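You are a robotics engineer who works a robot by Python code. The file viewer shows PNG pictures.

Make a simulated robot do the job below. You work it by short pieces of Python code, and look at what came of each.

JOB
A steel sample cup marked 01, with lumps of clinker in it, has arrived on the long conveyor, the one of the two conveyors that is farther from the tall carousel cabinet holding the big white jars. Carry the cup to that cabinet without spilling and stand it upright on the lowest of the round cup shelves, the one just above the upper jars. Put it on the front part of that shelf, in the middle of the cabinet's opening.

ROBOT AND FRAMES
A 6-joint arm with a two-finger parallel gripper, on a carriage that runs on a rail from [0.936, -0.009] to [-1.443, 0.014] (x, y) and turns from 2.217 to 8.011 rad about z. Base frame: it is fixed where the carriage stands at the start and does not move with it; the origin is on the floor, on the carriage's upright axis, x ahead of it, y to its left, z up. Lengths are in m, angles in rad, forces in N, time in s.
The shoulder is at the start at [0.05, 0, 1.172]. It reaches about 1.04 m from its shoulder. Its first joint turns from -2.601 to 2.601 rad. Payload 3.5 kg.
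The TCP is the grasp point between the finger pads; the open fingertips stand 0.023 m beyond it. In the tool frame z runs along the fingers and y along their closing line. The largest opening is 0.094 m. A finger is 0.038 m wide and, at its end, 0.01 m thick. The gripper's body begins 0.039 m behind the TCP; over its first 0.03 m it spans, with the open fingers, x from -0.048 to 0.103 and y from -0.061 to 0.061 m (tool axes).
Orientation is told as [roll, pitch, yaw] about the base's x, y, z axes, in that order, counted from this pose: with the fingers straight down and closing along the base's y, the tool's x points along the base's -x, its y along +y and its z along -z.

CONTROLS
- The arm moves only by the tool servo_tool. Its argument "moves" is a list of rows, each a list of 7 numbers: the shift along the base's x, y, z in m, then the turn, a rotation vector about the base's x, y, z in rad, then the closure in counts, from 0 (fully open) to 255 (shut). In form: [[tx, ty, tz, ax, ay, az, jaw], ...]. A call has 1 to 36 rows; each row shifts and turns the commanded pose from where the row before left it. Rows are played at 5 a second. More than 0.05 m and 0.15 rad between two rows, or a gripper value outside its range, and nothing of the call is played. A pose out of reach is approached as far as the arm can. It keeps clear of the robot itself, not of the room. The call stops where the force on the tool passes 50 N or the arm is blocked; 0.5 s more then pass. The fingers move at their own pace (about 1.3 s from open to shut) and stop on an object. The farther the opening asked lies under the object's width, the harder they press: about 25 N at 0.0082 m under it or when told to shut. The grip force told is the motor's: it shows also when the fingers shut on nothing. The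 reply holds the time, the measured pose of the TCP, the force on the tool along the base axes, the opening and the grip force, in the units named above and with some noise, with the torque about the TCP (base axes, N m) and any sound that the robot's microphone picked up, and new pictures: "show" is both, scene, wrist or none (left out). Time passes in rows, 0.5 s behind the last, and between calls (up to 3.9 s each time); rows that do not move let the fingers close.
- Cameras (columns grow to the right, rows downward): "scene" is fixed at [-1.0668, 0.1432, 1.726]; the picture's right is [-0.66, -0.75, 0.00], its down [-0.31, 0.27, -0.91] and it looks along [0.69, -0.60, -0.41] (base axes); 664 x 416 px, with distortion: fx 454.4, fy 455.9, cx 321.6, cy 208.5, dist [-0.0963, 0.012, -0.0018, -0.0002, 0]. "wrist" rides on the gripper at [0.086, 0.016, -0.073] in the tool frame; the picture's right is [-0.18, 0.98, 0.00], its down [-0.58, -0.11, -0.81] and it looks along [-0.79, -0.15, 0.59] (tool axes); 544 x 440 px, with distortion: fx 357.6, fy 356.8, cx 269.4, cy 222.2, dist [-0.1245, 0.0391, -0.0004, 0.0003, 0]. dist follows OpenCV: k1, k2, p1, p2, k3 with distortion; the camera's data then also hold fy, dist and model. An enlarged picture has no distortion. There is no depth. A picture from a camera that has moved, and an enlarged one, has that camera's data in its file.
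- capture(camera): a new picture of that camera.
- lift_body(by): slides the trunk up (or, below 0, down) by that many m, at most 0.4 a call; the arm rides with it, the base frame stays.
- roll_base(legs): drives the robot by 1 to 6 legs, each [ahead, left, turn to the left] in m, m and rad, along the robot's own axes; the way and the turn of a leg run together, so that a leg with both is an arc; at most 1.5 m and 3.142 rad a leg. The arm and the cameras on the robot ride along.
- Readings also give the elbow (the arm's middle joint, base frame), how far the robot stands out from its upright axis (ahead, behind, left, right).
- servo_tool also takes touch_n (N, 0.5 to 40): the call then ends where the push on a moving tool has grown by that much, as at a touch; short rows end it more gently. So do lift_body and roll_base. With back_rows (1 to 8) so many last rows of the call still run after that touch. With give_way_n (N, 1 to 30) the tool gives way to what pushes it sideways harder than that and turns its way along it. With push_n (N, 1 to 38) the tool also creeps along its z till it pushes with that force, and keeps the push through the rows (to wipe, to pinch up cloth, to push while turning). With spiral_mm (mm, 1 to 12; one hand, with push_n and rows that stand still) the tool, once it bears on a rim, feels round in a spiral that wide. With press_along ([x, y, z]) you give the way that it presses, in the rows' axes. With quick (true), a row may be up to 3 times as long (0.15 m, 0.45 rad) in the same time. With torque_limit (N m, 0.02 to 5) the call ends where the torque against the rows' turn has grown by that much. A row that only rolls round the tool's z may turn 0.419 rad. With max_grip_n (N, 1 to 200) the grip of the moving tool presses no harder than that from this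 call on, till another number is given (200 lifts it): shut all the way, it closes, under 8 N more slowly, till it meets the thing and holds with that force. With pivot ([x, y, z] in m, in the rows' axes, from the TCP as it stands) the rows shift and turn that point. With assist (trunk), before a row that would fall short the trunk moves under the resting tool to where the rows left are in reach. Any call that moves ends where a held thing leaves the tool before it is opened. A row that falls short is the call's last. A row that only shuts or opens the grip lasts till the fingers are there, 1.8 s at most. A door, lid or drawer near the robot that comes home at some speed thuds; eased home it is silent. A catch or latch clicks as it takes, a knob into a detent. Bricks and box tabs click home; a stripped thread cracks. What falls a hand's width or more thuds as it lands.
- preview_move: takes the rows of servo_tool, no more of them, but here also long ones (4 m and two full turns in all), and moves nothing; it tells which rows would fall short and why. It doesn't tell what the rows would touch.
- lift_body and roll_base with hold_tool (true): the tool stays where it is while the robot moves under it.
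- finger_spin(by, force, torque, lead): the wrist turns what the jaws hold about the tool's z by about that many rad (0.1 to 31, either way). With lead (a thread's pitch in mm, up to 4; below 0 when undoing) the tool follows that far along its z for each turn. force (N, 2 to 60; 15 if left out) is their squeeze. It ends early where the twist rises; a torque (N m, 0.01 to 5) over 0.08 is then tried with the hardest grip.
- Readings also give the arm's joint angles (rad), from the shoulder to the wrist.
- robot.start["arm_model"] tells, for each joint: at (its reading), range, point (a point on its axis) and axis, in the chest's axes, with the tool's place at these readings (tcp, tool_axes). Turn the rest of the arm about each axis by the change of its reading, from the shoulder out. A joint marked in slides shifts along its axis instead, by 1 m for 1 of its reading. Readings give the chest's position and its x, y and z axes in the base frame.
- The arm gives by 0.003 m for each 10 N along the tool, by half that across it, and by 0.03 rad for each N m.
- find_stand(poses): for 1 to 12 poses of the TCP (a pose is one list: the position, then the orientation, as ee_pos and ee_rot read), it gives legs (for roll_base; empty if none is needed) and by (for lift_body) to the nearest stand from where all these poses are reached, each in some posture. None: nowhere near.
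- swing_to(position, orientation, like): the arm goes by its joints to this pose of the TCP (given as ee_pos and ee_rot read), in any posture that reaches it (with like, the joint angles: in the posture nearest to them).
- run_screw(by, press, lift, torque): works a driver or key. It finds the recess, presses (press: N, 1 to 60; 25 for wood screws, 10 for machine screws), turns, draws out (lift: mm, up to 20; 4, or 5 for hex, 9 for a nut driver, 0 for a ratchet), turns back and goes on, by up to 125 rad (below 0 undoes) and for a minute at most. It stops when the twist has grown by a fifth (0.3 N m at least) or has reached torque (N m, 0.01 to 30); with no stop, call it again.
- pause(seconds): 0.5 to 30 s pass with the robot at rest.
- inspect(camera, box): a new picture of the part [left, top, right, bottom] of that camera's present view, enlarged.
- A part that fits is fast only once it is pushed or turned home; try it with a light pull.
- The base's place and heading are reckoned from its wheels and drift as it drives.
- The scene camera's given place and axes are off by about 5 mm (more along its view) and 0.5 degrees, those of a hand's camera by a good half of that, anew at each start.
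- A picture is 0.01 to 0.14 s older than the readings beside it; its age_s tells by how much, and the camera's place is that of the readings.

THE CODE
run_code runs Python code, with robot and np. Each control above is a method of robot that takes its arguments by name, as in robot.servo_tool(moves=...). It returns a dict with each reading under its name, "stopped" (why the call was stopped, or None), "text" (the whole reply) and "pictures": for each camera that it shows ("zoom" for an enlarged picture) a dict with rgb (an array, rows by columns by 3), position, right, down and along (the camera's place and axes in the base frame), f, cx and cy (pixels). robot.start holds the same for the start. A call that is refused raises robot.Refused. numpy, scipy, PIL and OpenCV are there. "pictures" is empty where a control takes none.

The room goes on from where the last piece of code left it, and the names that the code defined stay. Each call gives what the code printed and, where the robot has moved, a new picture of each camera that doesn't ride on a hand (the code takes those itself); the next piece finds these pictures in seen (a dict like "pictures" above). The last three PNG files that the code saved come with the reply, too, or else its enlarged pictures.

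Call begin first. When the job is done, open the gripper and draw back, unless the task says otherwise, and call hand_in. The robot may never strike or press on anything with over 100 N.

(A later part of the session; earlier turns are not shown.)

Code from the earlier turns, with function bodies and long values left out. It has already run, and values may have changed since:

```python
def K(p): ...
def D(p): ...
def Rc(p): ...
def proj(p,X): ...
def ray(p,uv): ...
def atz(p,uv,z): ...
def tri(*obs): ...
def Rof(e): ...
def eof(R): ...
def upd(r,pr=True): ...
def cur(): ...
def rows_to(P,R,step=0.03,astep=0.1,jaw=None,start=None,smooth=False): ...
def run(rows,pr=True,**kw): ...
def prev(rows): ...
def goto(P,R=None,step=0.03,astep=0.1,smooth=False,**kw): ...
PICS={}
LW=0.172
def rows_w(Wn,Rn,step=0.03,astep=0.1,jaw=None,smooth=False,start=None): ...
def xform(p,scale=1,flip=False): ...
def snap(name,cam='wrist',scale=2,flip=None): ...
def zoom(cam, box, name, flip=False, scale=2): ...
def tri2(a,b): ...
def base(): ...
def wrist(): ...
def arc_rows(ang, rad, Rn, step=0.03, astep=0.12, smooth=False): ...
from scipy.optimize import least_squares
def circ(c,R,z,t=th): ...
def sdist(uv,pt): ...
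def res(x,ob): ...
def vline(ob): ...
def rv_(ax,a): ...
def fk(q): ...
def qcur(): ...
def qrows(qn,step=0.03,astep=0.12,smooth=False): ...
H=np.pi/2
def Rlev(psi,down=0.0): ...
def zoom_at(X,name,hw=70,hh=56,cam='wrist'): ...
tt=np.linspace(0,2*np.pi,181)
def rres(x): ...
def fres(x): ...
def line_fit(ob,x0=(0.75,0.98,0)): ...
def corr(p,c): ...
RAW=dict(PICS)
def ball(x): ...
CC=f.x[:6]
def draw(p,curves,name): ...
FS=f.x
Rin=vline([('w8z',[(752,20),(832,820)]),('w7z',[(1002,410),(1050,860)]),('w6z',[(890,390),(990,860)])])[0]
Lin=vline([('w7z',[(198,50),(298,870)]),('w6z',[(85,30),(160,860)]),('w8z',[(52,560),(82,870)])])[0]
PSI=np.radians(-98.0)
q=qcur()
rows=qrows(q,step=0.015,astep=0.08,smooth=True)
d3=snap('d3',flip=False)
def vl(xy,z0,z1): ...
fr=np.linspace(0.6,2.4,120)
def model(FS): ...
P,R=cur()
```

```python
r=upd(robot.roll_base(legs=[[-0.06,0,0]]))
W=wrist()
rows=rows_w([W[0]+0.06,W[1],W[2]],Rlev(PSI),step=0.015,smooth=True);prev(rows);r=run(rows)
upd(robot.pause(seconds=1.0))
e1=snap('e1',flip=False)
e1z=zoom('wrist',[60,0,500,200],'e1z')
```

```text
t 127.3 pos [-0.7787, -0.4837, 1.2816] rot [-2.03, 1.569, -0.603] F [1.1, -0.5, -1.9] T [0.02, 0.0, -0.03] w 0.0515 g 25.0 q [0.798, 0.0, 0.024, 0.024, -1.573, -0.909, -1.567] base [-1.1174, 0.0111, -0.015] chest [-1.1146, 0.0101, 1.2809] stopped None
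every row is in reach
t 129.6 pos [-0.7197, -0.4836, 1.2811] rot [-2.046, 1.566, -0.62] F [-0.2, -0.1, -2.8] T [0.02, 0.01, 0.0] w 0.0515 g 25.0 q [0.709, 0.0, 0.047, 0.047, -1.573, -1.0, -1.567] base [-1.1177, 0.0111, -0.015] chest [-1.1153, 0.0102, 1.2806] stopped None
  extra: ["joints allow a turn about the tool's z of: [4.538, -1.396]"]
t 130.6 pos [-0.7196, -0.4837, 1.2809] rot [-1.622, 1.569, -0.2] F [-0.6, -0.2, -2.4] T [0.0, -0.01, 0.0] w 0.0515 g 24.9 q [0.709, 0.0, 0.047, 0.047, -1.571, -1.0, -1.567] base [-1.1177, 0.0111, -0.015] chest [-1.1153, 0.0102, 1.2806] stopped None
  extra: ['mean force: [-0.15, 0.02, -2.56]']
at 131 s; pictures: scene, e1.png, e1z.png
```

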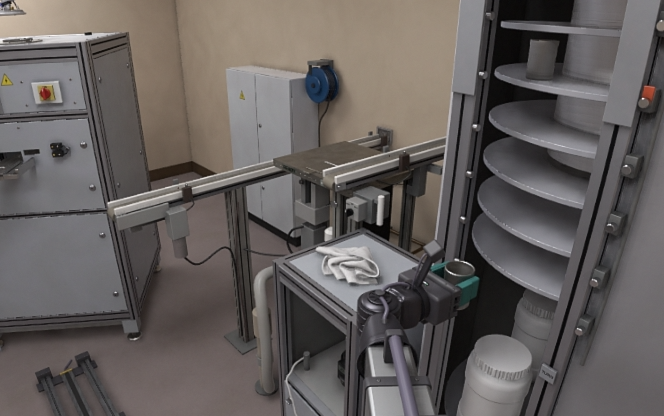

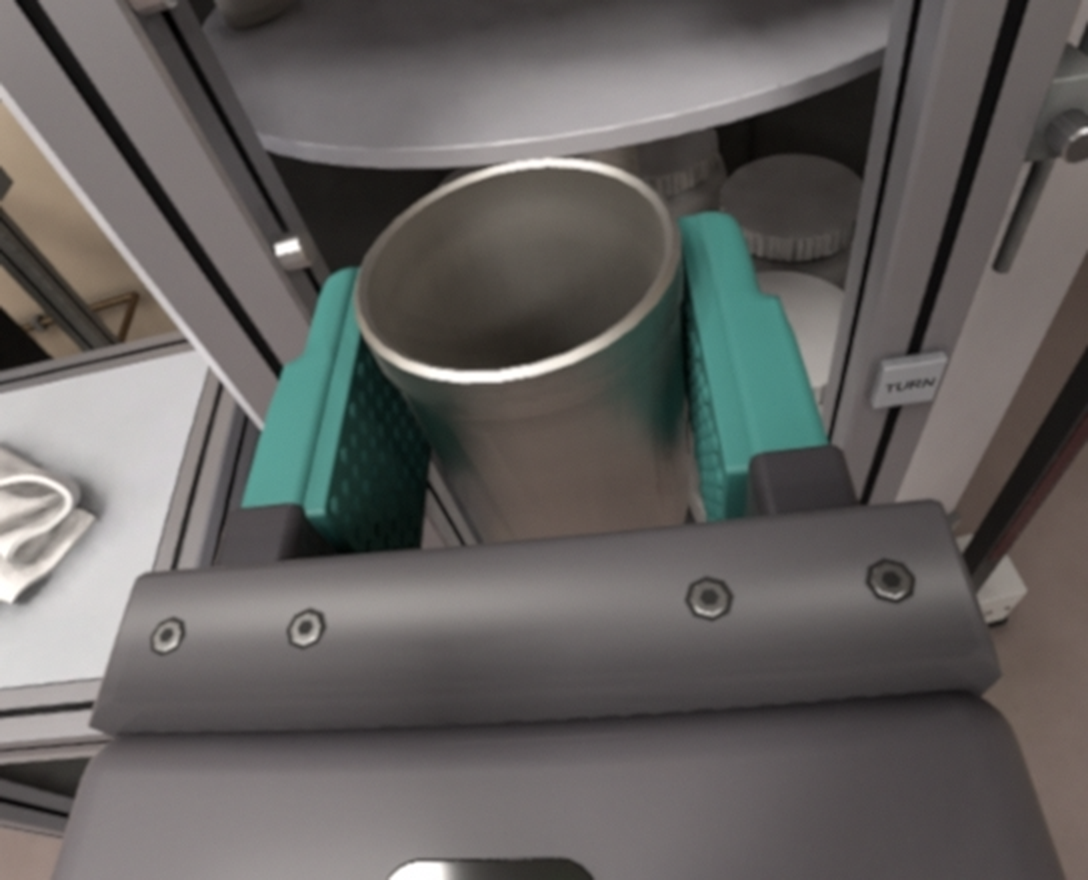

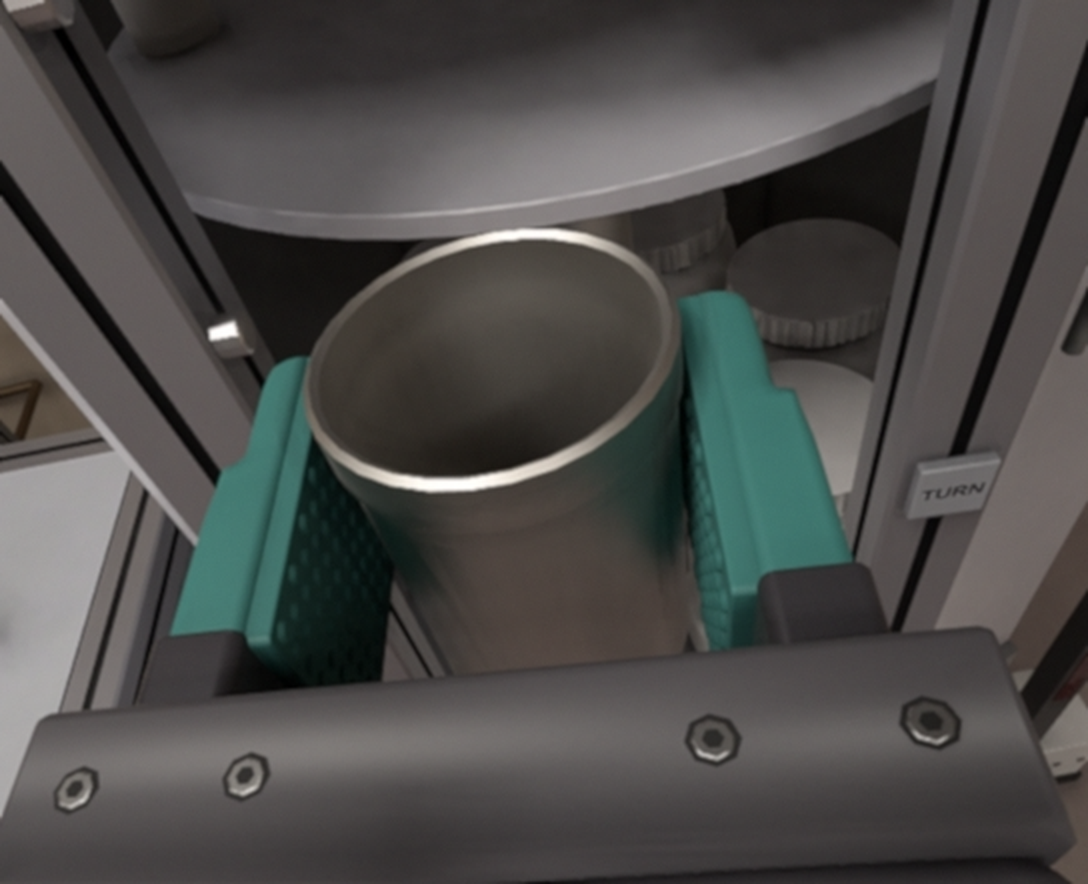

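```python
U=np.array([np.cos(PSI),np.sin(PSI),0])
W=wrist()
rows=rows_w(W+0.105*U,Rlev(PSI),step=0.01);prev(rows);r=run(rows,touch_n=5)
upd(robot.pause(seconds=1.0))
e2=snap('e2',flip=False)
upd(robot.lift_body(by=0.09));upd(robot.pause(seconds=1.0))
e3=snap('e3',flip=False)
```

```text
every row is in reach
t 135.2 pos [-0.7324, -0.5879, 1.2815] rot [-2.243, 1.567, -0.81] F [0.1, -0.3, -2.9] T [0.02, -0.05, 0.0] w 0.0515 g 25.2 q [0.867, 0.0, 0.079, 0.079, -1.574, -0.833, -1.566] base [-1.1177, 0.0111, -0.015] chest [-1.1153, 0.01, 1.2806] stopped None
  extra: ["joints allow a turn about the tool's z of: [4.538, -1.396]"]
t 136.2 pos [-0.7323, -0.5881, 1.2813] rot [-1.738, 1.57, -0.306] F [-0.2, 0.2, -2.8] T [0.02, -0.01, 0.0] w 0.0515 g 25.1 q [0.867, 0.0, 0.079, 0.079, -1.571, -0.833, -1.567] base [-1.1177, 0.0111, -0.015] chest [-1.1153, 0.0102, 1.2806] stopped None
  extra: ['mean force: [0.03, -0.04, -2.39]']
t 137.6 pos [-0.7329, -0.5889, 1.3717] rot [3.007, 1.57, -1.834] F [-0.6, -0.6, -1.5] T [0.06, 0.01, -0.01] w 0.0515 g 24.7 q [0.869, 0.0, 0.079, 0.079, -1.573, -0.82, -1.569] base [-1.1177, 0.0111, -0.015] chest [-1.1159, 0.0105, 1.372] stopped None
t 138.6 pos [-0.7321, -0.5891, 1.3716] rot [3.042, 1.567, -1.799] F [-0.3, -0.5, -1.6] T [0.06, 0.02, -0.04] w 0.0515 g 25.0 q [0.869, 0.0, 0.079, 0.079, -1.574, -0.82, -1.569] base [-1.1177, 0.0111, -0.015] chest [-1.1153, 0.0096, 1.3713] stopped None
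  extra: ['mean force: [0.07, 0.02, -2.2]']
at 139 s; pictures: scene, e2.png, e3.png
```

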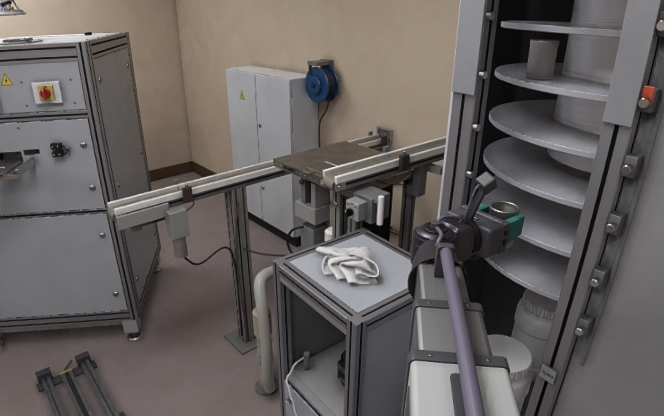

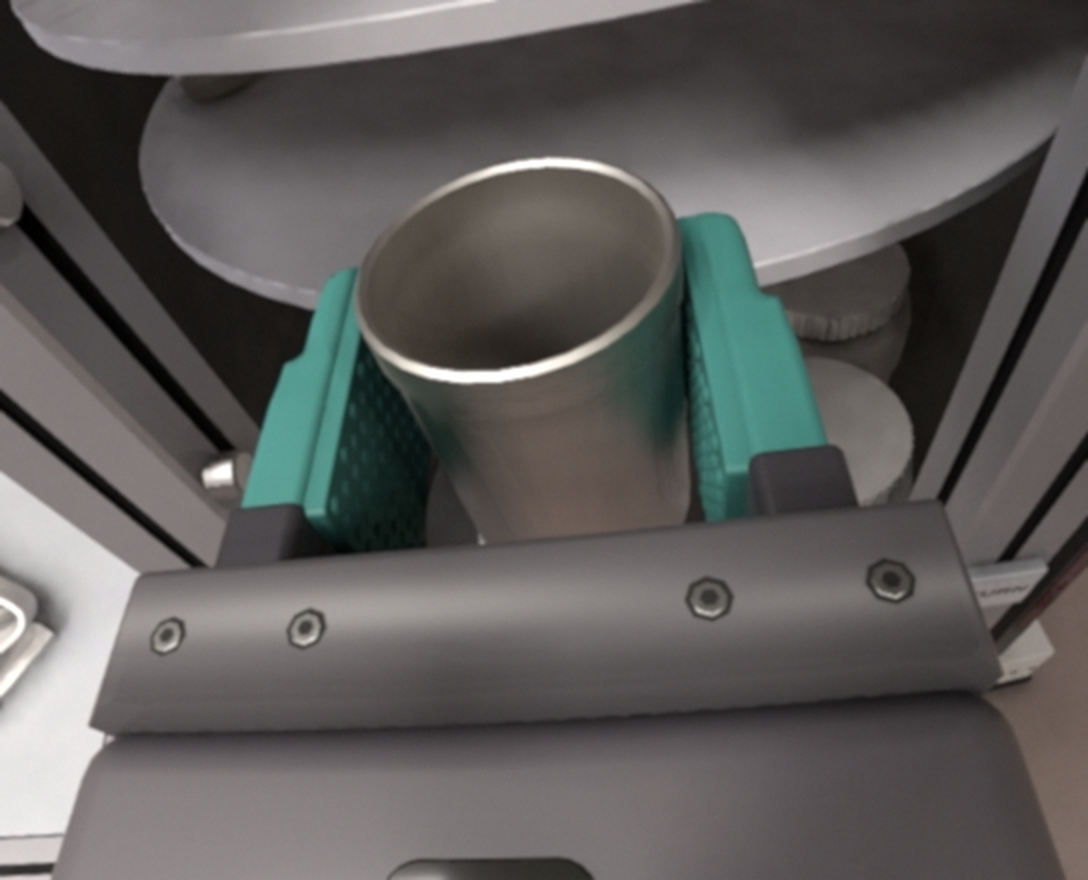

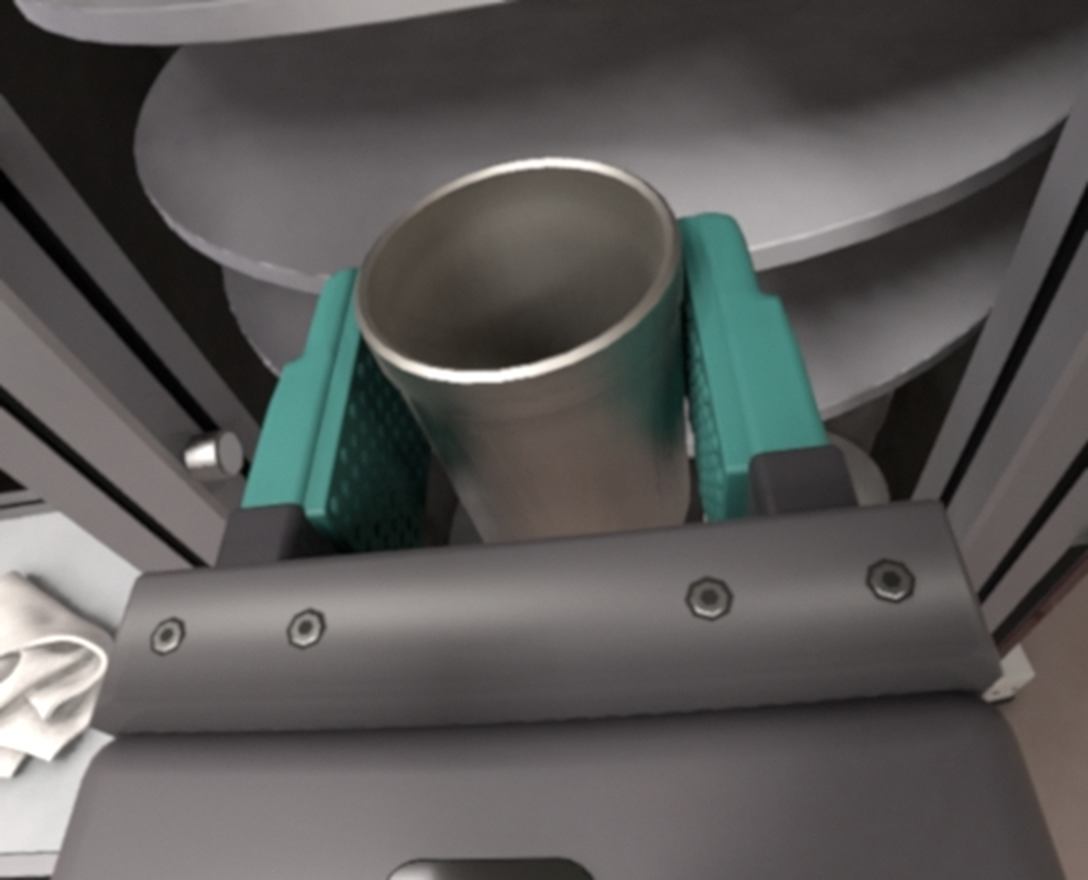

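```python
upd(robot.lift_body(by=-0.055));upd(robot.pause(seconds=1.0))
e4=snap('e4',flip=False)
upd(robot.lift_body(by=-0.11,touch_n=6));upd(robot.pause(seconds=1.0))
e5=snap('e5',flip=False)
```

```text
t 139.8 pos [-0.7328, -0.5883, 1.317] rot [3.074, 1.569, -1.766] F [0.7, -0.4, -3.2] T [0.02, 0.0, 0.02] w 0.0515 g 25.4 q [0.869, 0.0, 0.079, 0.079, -1.574, -0.82, -1.569] base [-1.1177, 0.0111, -0.015] chest [-1.1165, 0.0108, 1.316] stopped None
t 140.8 pos [-0.7328, -0.5884, 1.317] rot [3.005, 1.568, -1.835] F [-0.7, -0.4, -2.3] T [0.01, 0.0, -0.02] w 0.0515 g 25.1 q [0.869, 0.0, 0.079, 0.079, -1.574, -0.82, -1.569] base [-1.1177, 0.0111, -0.015] chest [-1.1164, 0.0107, 1.316] stopped None
  extra: ['mean force: [-0.05, -0.08, -2.5]']
t 148.1 pos [-0.7325, -0.5889, 1.2072] rot [3.056, 1.569, -1.788] F [-0.4, 0.2, -2.8] T [0.05, 0.0, -0.01] w 0.0515 g 24.8 q [0.871, 0.0, 0.079, 0.079, -1.574, -0.82, -1.569] base [-1.1177, 0.0111, -0.015] chest [-1.1162, 0.01, 1.2065] stopped None
t 149.1 pos [-0.7325, -0.5889, 1.2072] rot [3.033, 1.569, -1.807] F [-0.5, -0.1, -1.7] T [0.02, 0.01, -0.01] w 0.0515 g 24.8 q [0.871, 0.0, 0.079, 0.079, -1.574, -0.82, -1.569] base [-1.1177, 0.0111, -0.015] chest [-1.1162, 0.01, 1.2065] stopped None
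  extra: ['mean force: [0.17, 0.15, -2.39]']
at 149 s; pictures: scene, e4.png, e5.png
```

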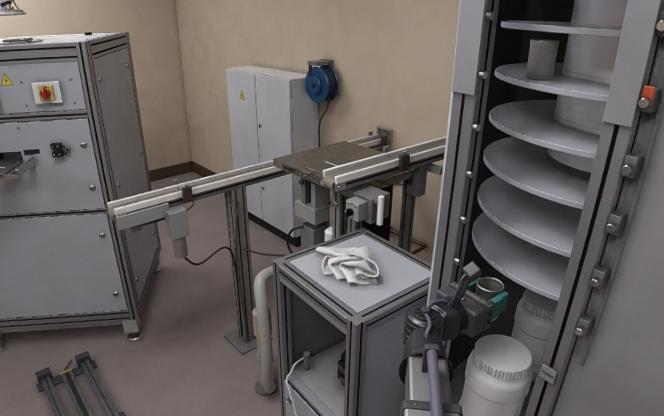

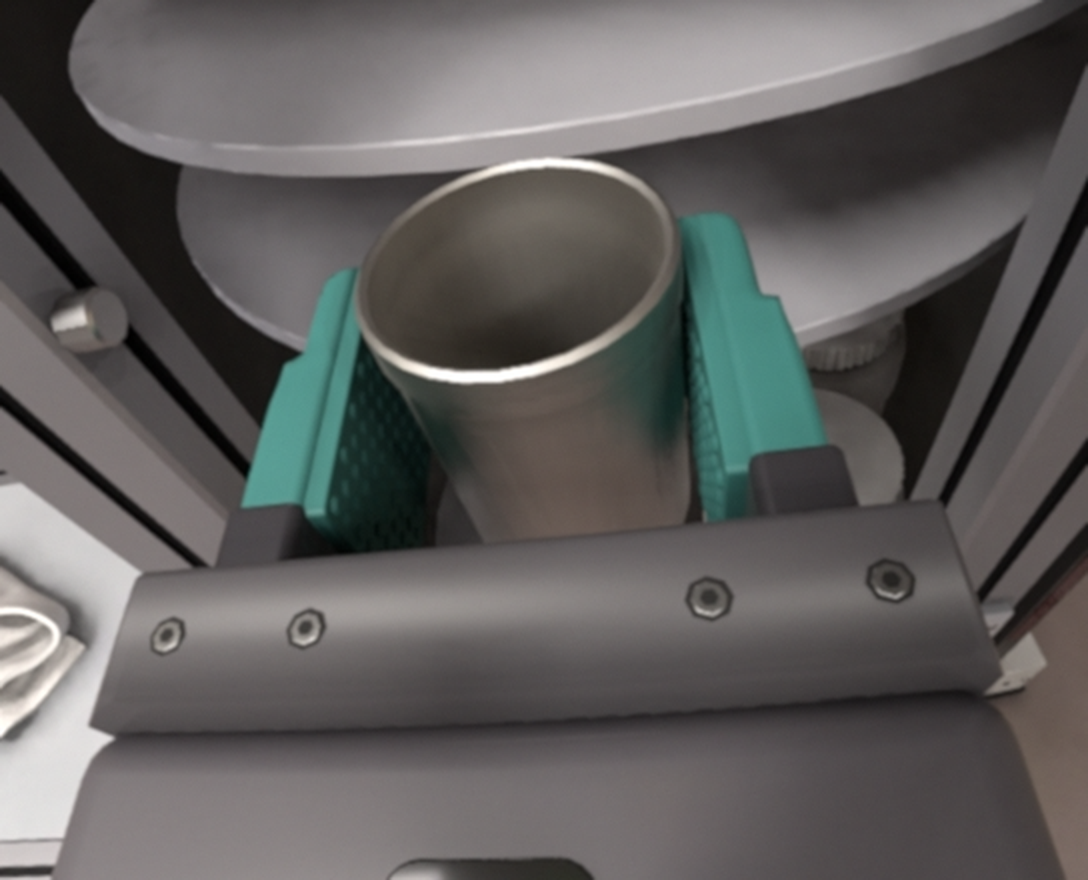

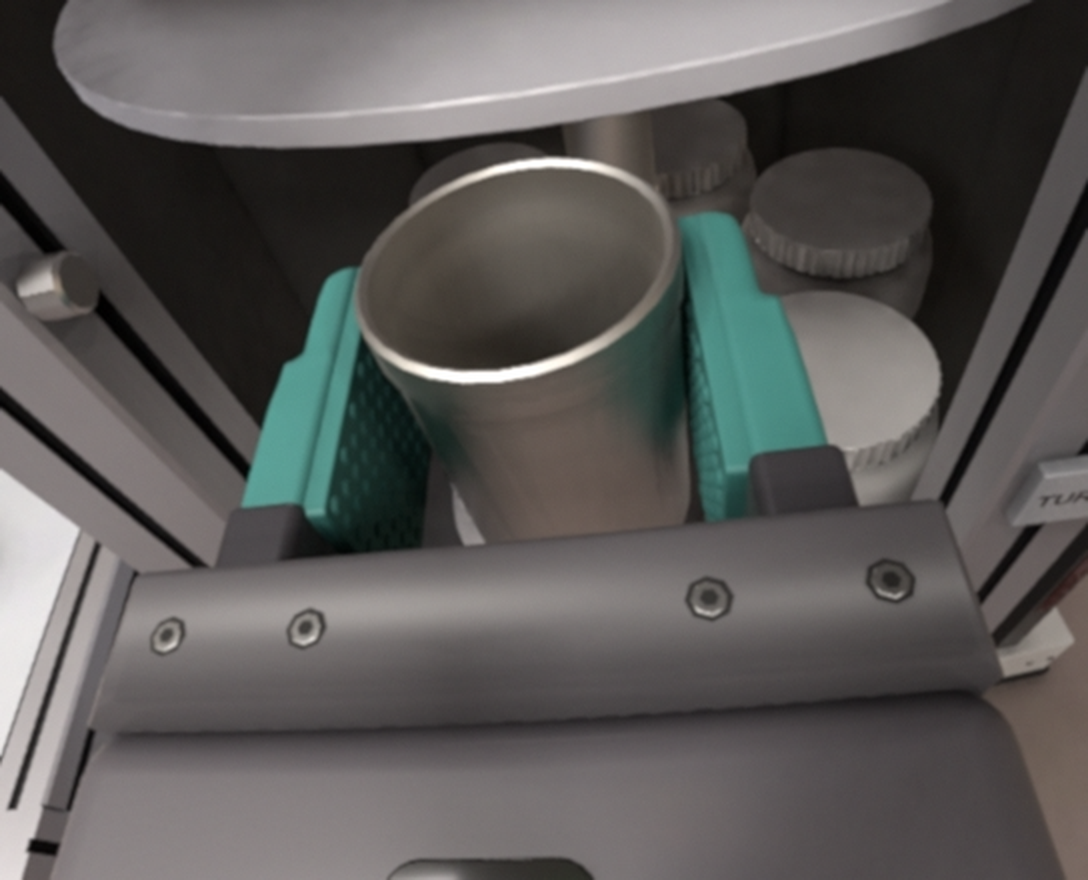

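```python
from scipy.ndimage import gaussian_filter,map_coordinates
for n in ('e1','e2','e3','e4','e5'): RAW[n]=PICS[n]
def refine(n,pts,horiz=False):
    G=gaussian_filter(RAW[n]['rgb'].astype(float).mean(2),1.0);out=[]
    s=np.arange(-7,7.01,0.25)
    for x,y in pts:
        v=map_coordinates(G,[np.full(len(s),y),x-s] if horiz else [y+s,np.full(len(s),x)],order=1,mode='nearest')
        g=np.gradient(v);i=np.argmin(g)
        out.append((x-s[i],y) if horiz else (x,y+s[i]))
    return out
E=[('e1',0,1,refine('e1',[(290,158),(340,166),(400,169),(460,167),(650,143),(720,127),(780,108),(860,76)])),
('e2',0,1,refine('e2',[(200,265),(250,293),(300,308),(780,281),(860,256),(940,223),(1020,174)])+refine('e2',[(140,160),(150,203)],True)),
('e2',1,1,refine('e2',[(60,58),(120,73),(200,74),(300,67),(400,55),(500,39),(600,20),(670,6)])),
('e3',1,1,refine('e3',[(190,246),(240,273),(300,291),(780,265),(860,241),(940,209),(1020,166)])+refine('e3',[(134,145),(145,195)],True)),
('e3',0,1,refine('e3',[(850,410),(900,386),(950,353)])+refine('e3',[(228,300),(250,345)],True)),
('e3',2,1,refine('e3',[(60,36),(120,45),(200,42),(300,33),(400,19),(470,8)])),
('e4',1,1,refine('e4',[(120,139),(170,161),(250,174),(330,177),(400,176),(650,145),(750,125),(850,98),(950,64),(1040,27)])+refine('e4',[(69,65)],True)),
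('e4',0,1,refine('e4',[(240,316),(290,347),(830,338),(920,299),(1000,246)])+refine('e4',[(177,210),(190,255)],True)),
('e5',0,1,refine('e5',[(110,118),(170,139),(250,147),(350,145),(450,138),(540,128),(750,88),(850,63),(950,33),(1010,10)])+refine('e5',[(54,45)],True)),
('e5',0,0,[(200,115),(300,114),(400,109),(500,98),(600,83),(700,63),(800,41)]),
('e4',1,0,[(250,147),(350,145),(450,139),(550,127),(650,111),(750,92)]),
('e1',0,0,[(340,148),(420,150),(520,143),(620,128),(720,106)])]
ta=np.linspace(-0.3,np.pi+0.1,500)
def eres(x):
    out=[];c=x[6:12];pp=x[12:27].reshape(5,3)
    Q={n:corr(RAW[n],c+np.r_[pp[i],0,0,0]) for i,n in enumerate(('e1','e2','e3','e4','e5'))}
    for n,k,bot,pts in E:
        X=circ(x[:2],x[2],x[3]+k*x[4]-bot*x[5],ta)
        cam=(X-Q[n]['position'])@Rc(Q[n]).T;X=X[np.hypot(cam[:,0],cam[:,1])/cam[:,2]<1.3]
        uv=proj(Q[n],X);out+=[sdist(uv,np.array(p_,float))/1.0 for p_ in pts]
    out+=list((c[:3]-CC[:3])/0.003)+list((c[3:]-CC[3:])/0.002)+list(pp.ravel()/0.002)
    return np.array(out)
f=least_squares(eres,np.r_[FS,CC,np.zeros(15)],x_scale=0.003,loss='soft_l1')
print(f.x[:6],'front',f.x[1]+f.x[2]);print(f.x[6:12],CC);print(f.x[12:]);print(np.std(f.fun))
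cov=np.linalg.inv(f.jac.T@f.jac);print(np.sqrt(np.diag(cov))[:12])
F2=f.x[:6];C2=f.x[6:12]
draw(corr(RAW['e4'],C2),model(F2),'e4o')
```

```text
[-0.7961 -0.9624  0.2767  1.2049  0.0995  0.0097] front -0.6856896569294824
[ 0.0171 -0.0049 -0.0058 -0.0009 -0.002  -0.0046] [ 0.0073 -0.0035 -0.0065 -0.0009 -0.002  -0.0045]
[-0.0026  0.0005  0.0013  0.0081  0.0013  0.0004  0.0015 -0.001  -0.0029
 -0.0004  0.      0.002   0.0001 -0.0018 -0.0011]
1.2644576313692688
[0.0027 0.0036 0.0019 0.0022 0.0004 0.0001 0.0033 0.0024 0.0027 0.002
 0.002  0.002 ]
at 149 s; pictures: e4o.png
```

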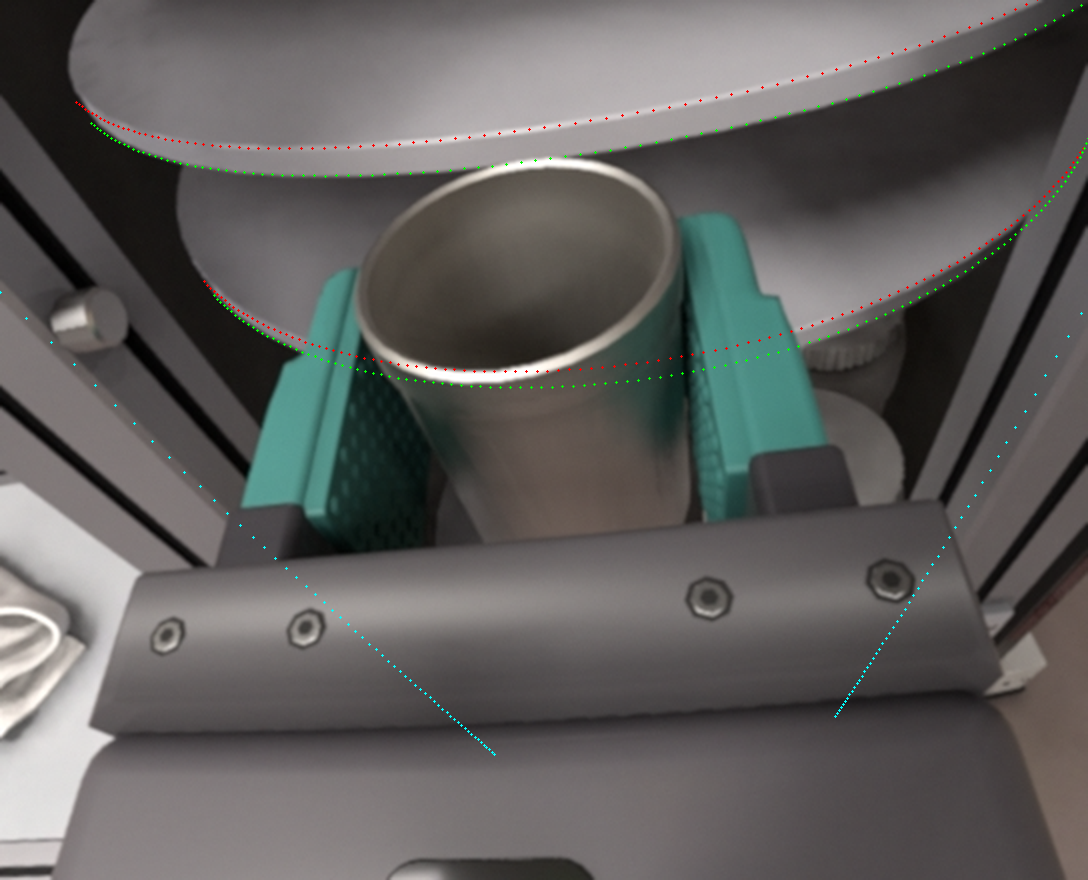

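```python
gs=PICS['d2s']
Ph=np.array([-0.2691,-0.487,1.2815]);Rh=Rof([-1.933,1.569,-0.503])
rimS=[(534,290),(560,260),(610,241),(670,236),(730,243),(775,262),(790,285),(770,312),(720,330),(660,335),(600,329),(555,313)]
footS=[(580,638),(620,650),(670,653),(720,647),(760,632)]
def hres(x):
    t=x[:3];bx,by,zr=x[3:6];cx_,cz,R1,cf,R2=x[6:11]
    T=lambda L:Ph+t+np.array(L)@Rh.T
    o=[]
    o+=list((proj(gs,T([[bx,by,-0.039],[bx,by,zr],[-bx,by,-0.039],[-bx,by,zr],[bx,-by,-0.039],[bx,-by,zr]]))-np.array([(563,420),(474,433),(565,652),(478,678),(325,260),(248,278)])).ravel()/2)
    o+=list((proj(gs,T([[0.019,0.0358,0.023],[-0.019,0.0358,0.023]]))-np.array([(802,352),(804,531)])).ravel()/3)
    c=lambda h,r,t_:T(np.c_[np.full(len(t_),h),r*np.cos(t_),cz+r*np.sin(t_)])
    uv=proj(gs,c(cx_,R1,tt));o+=[sdist(uv,np.array(p_,float))/1.5 for p_ in rimS]
    uv=proj(gs,c(cf,R2,np.linspace(-2.4,0.8,100)));o+=[sdist(uv,np.array(p_,float))/2 for p_ in footS]
    o+=list(t/0.015)+[(R2-0.024)/0.0007]
    return np.array(o)
f=least_squares(hres,[0,0,0,0.025,0.05,-0.058,0.022,0.012,0.025,-0.049,0.024],x_scale=0.003);print(f.x,np.std(f.fun))
HC=f.x
# the same rim in the wrist picture
rimW=[(356,295),(366,255),(400,210),(460,176),(545,157),(610,166),(660,195),(683,240),(672,292),(630,340),(570,370),(490,384),(420,375),(375,345)]
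Pw=np.array([-0.7328,-0.5884,1.317]);Rw=Rof([3.005,1.568,-1.835])
for nm,c_ in (('0',np.zeros(6)),('CC',CC),('C2',C2)):
    q=corr(RAW['e4'],c_)
    def wres(x):
        uv=proj(q,Pw+np.c_[np.full(len(tt),x[0]),x[1]+HC[8]*np.cos(tt),x[2]+HC[8]*np.sin(tt)]@Rw.T);return [sdist(uv,np.array(p_,float)) for p_ in rimW]
    g_=least_squares(wres,[0.022,0,0.012],x_scale=0.003);print(nm,g_.x,np.std(g_.fun))
```

```text
[-0.0014  0.0171  0.0071  0.0252  0.0476 -0.0576  0.0243  0.0122  0.0259
 -0.0469  0.024 ] 0.9351921559131386
0 [ 0.0161 -0.0009  0.0137] 2.369371834575933
CC [ 0.02   -0.0005  0.0125] 2.0795005399064594
C2 [ 0.0188 -0.0006  0.0121] 1.7250609157806627
at 149 s; pictures: none, as the robot has not moved
```

```python
P,R=cur()
upd(robot.lift_body(by=1.2658-P[2]));upd(robot.pause(seconds=0.5))
TGT=np.array([-0.759,-0.7333,0])-0.012*U
W=wrist()
Wn=TGT-0.085*U-LW*U;Wn[2]=W[2]
rows=rows_w(Wn,Rlev(PSI),step=0.005);prev(rows);r=run(rows,touch_n=3)
upd(robot.pause(seconds=1.0))
f1=snap('f1',flip=False)
g=zoom('scene',[450,195,590,283],'f1s')
print(cur()[1])
```

```text
t 150.4 pos [-0.7324, -0.5885, 1.2653] rot [2.998, 1.569, -1.845] F [-0.4, 0.2, -2.2] T [0.04, -0.01, 0.0] w 0.0515 g 25.0 q [0.869, 0.0, 0.079, 0.079, -1.574, -0.82, -1.569] base [-1.1177, 0.0111, -0.015] chest [-1.1154, 0.0104, 1.2644] stopped None
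t 150.9 pos [-0.7324, -0.5884, 1.2654] rot [3.042, 1.569, -1.801] F [0.5, 0.4, -2.4] T [0.03, 0.02, 0.02] w 0.0515 g 25.0 q [0.869, 0.0, 0.079, 0.079, -1.574, -0.82, -1.569] base [-1.1177, 0.0111, -0.015] chest [-1.1154, 0.0105, 1.2644] stopped None
  extra: ['mean force: [0.07, -0.12, -2.43]']
every row is in reach
t 153.7 pos [-0.7462, -0.6358, 1.2652] rot [3.053, 1.568, -1.794] F [0.4, 0.2, -2.0] T [0.04, 0.03, -0.01] w 0.0515 g 24.7 q [0.937, 0.0, 0.093, 0.093, -1.576, -0.763, -1.567] base [-1.1177, 0.0111, -0.015] chest [-1.1154, 0.0105, 1.2644] stopped None
  extra: ["joints allow a turn about the tool's z of: [4.538, -1.396]"]
t 154.7 pos [-0.7463, -0.636, 1.2649] rot [2.958, 1.569, -1.891] F [0.1, -0.7, -1.0] T [0.03, -0.02, 0.03] w 0.0515 g 24.8 q [0.937, 0.0, 0.094, 0.094, -1.574, -0.761, -1.569] base [-1.1177, 0.0111, -0.015] chest [-1.1154, 0.0105, 1.2644] stopped None
  extra: ['mean force: [-0.16, 0.24, -2.3]']
[[ 0.0006 -0.9907 -0.1362]
 [ 0.0017  0.1362 -0.9907]
 [ 1.      0.0003  0.0018]]
at 155 s; pictures: scene, f1.png, f1s.png
```

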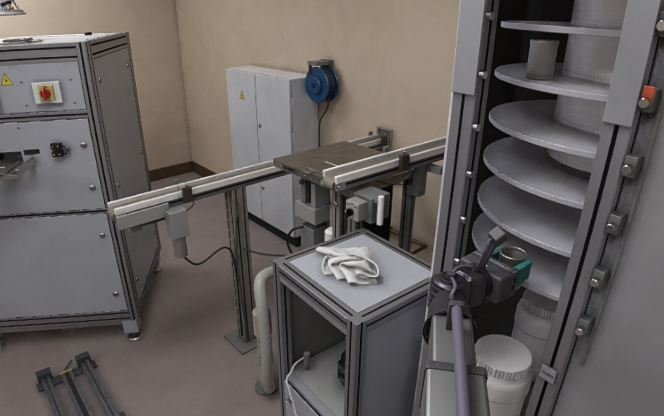

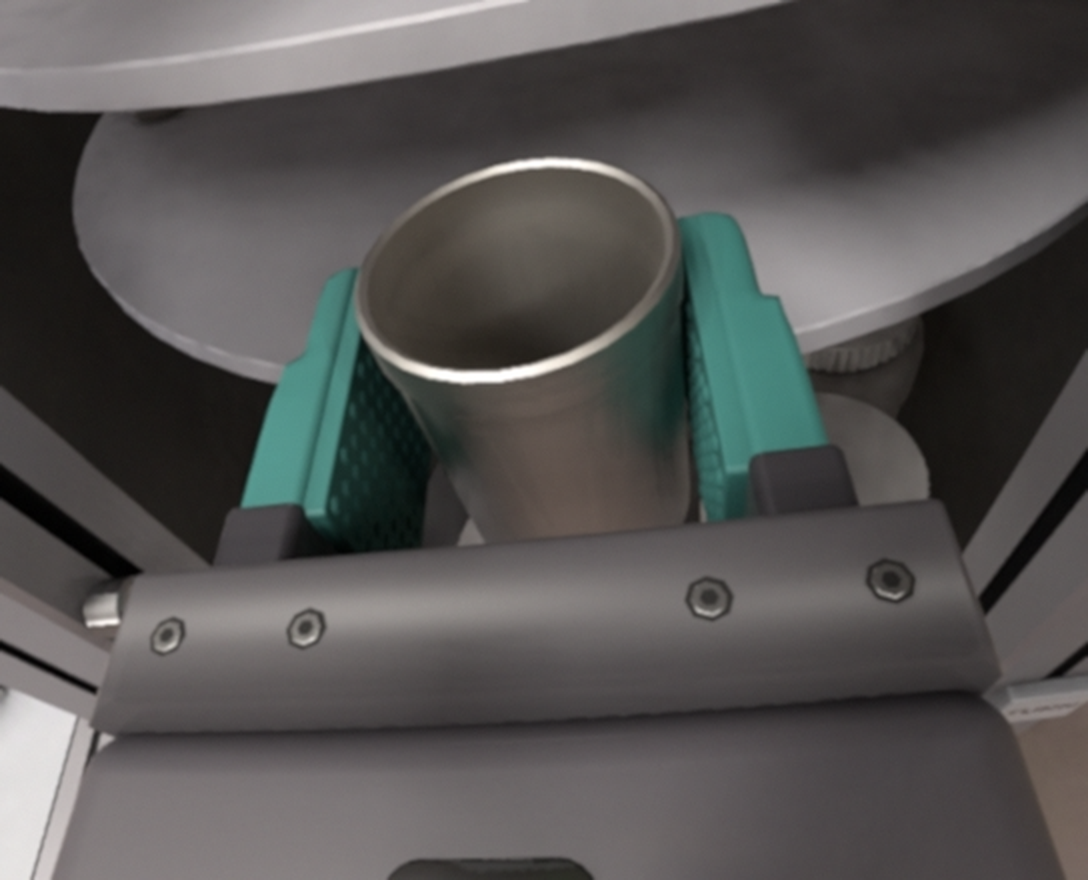

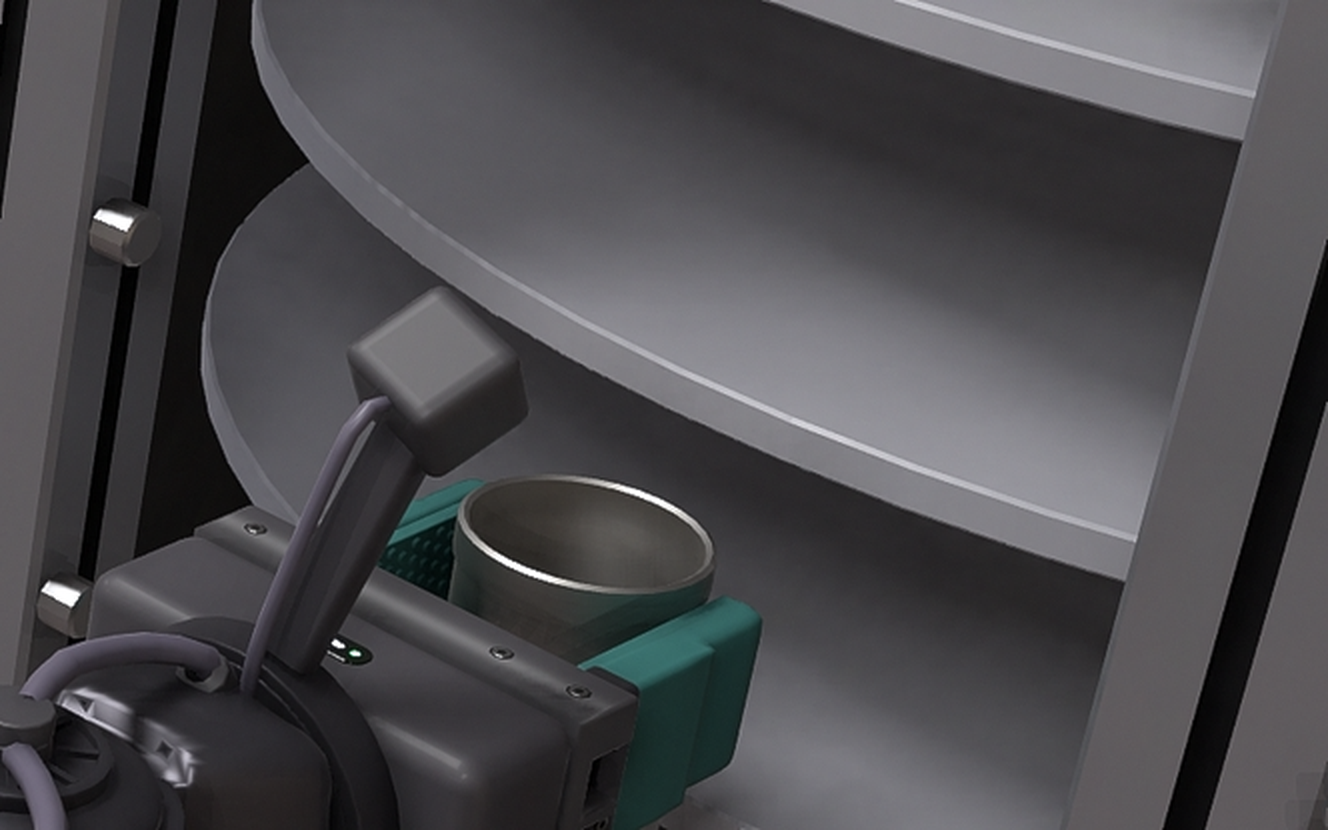

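```python
r=run([[*(0.0015*U).tolist(),0,0,0,255]]*28,touch_n=2.5)
upd(robot.pause(seconds=1.0))
f2=snap('f2',flip=False)
g=zoom('scene',[450,195,590,283],'f2s')
```

```text
t 160.8 pos [-0.7526, -0.6789, 1.2653] rot [3.05, 1.568, -1.799] F [-0.6, 0.5, -2.3] T [0.04, 0.01, 0.0] w 0.0515 g 25.1 q [0.984, 0.0, 0.11, 0.11, -1.574, -0.716, -1.567] base [-1.1177, 0.0111, -0.015] chest [-1.1154, 0.0105, 1.2644] stopped None
  extra: ["joints allow a turn about the tool's z of: [4.538, -1.396]"]
t 161.8 pos [-0.7524, -0.6791, 1.2651] rot [2.98, 1.57, -1.87] F [0.5, -1.2, -2.6] T [0.07, 0.01, -0.02] w 0.0515 g 25.4 q [0.984, 0.0, 0.11, 0.11, -1.574, -0.716, -1.569] base [-1.1177, 0.0111, -0.015] chest [-1.1154, 0.0105, 1.2644] stopped None
  extra: ['mean force: [0.0, -0.04, -2.36]']
at 162 s; pictures: scene, f2.png, f2s.png
```

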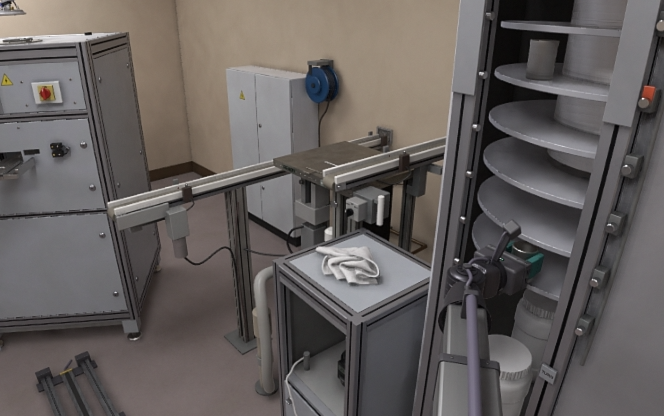

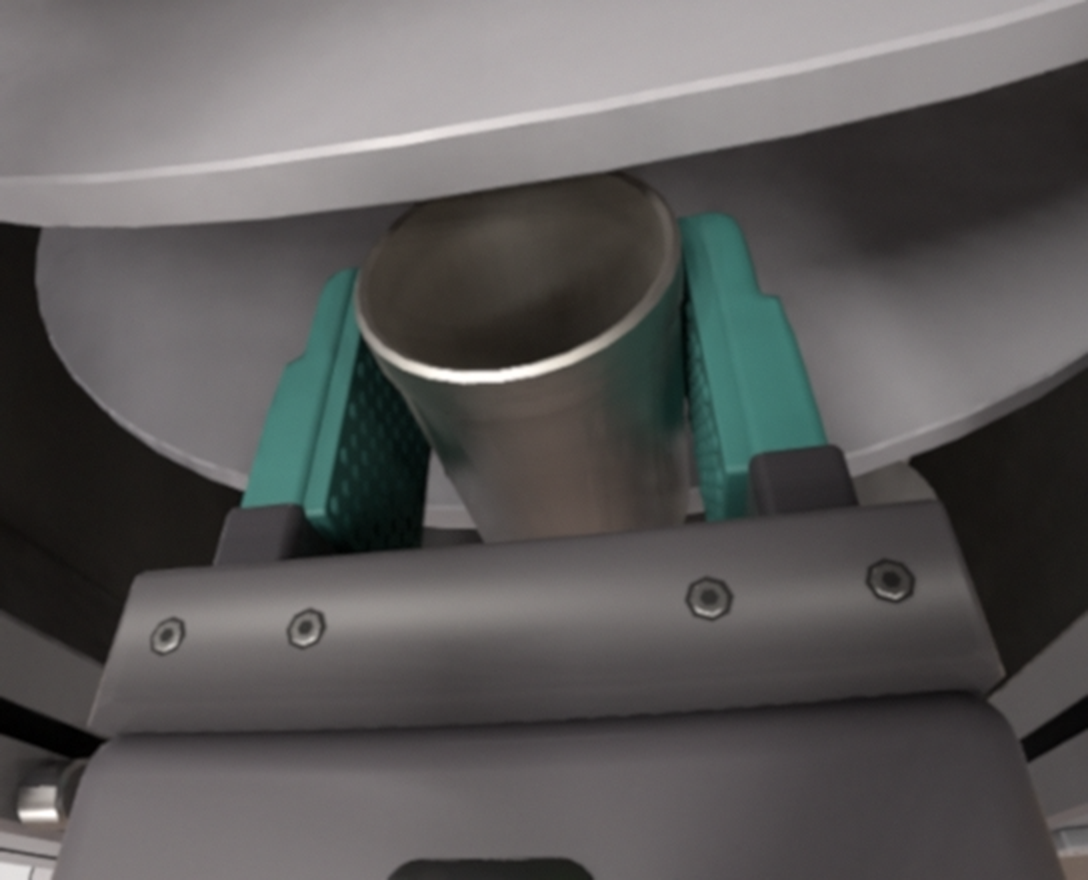

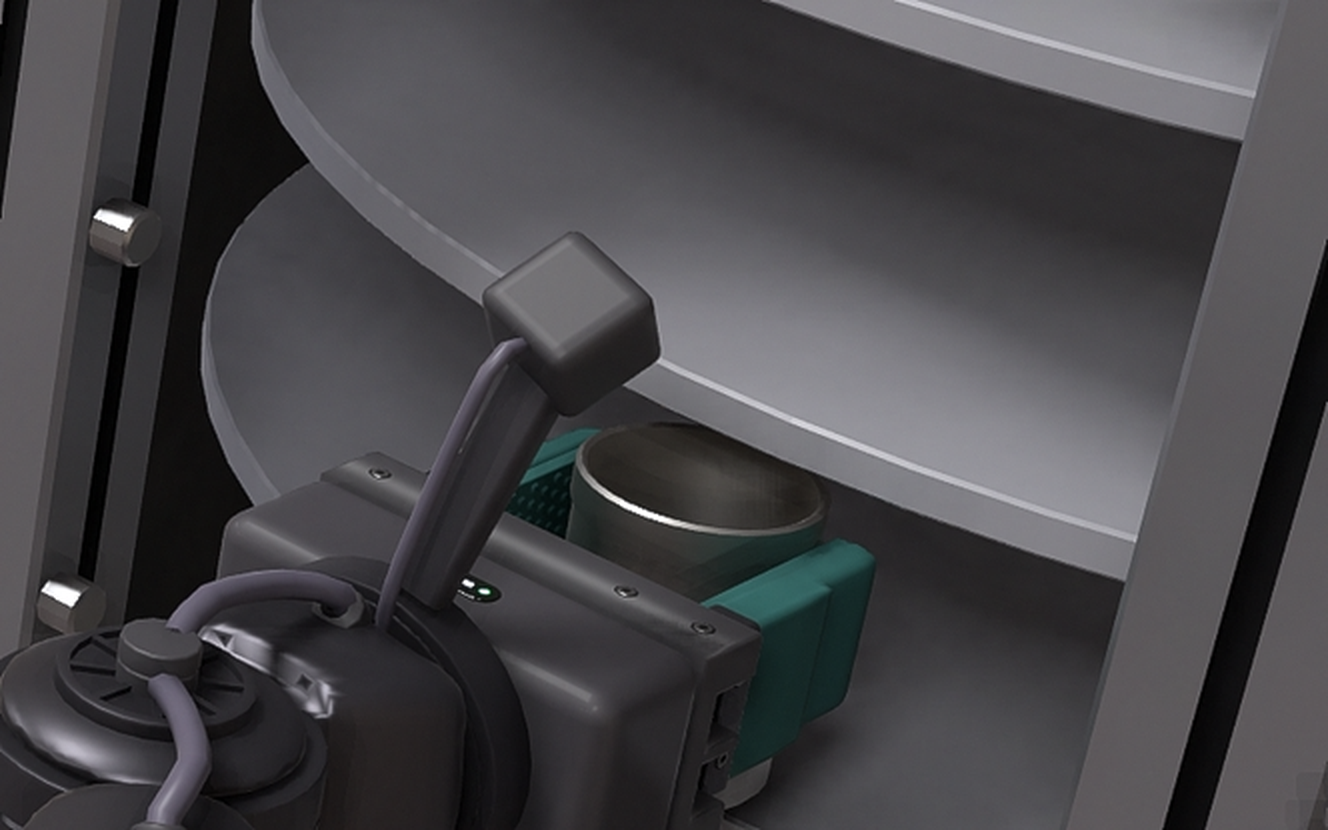

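```python
P,R=cur()
for c_,z_ in ((CC,1.207),(C2,1.205)):
    q=corr(f2,c_)
    print([np.round(R.T@(atz(q,uv,z)-P),4) for uv,z in (((440,507),z_),((520,119),z_+0.0995),((520,187),z_+0.0898))])
d=(TGT-P)@U;print('to go',d,'lateral',(TGT-P)@R[:,1])
n=int(np.ceil(d/0.0015))
r=run([[*(d/n*U).tolist(),0,0,0,255]]*n,touch_n=2.5)
upd(robot.pause(seconds=1.0))
f3=snap('f3',flip=False)
g=zoom('scene',[450,195,590,283],'f3s')
```

```text
[array([-0.0581, -0.0395,  0.0172]), array([0.0414, 0.0022, 0.0131]), array([0.0317, 0.0001, 0.0122])]
[array([-0.0601, -0.0398,  0.0163]), array([0.0394, 0.0018, 0.0146]), array([ 0.0297, -0.0002,  0.0133])]
to go 0.042591071792129516 lateral -0.0010836645056733739
t 168.0 pos [-0.7551, -0.7232, 1.2657] rot [2.885, 1.569, -1.962] F [-0.4, -0.4, -3.6] T [0.02, 0.06, -0.04] w 0.0515 g 25.0 q [1.028, 0.0, 0.126, 0.126, -1.574, -0.672, -1.569] base [-1.1177, 0.0111, -0.015] chest [-1.1154, 0.0104, 1.2644] stopped None
  extra: ["joints allow a turn about the tool's z of: [4.538, -1.396]"]
t 169.0 pos [-0.7551, -0.723, 1.2657] rot [2.947, 1.569, -1.903] F [-0.7, -0.5, -2.7] T [0.04, -0.02, 0.01] w 0.0515 g 24.8 q [1.028, 0.0, 0.126, 0.126, -1.574, -0.672, -1.569] base [-1.1177, 0.0111, -0.015] chest [-1.1154, 0.0105, 1.2644] stopped None
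  extra: ['mean force: [0.11, 0.34, -2.42]']
at 169 s; pictures: scene, f3.png, f3s.png
```

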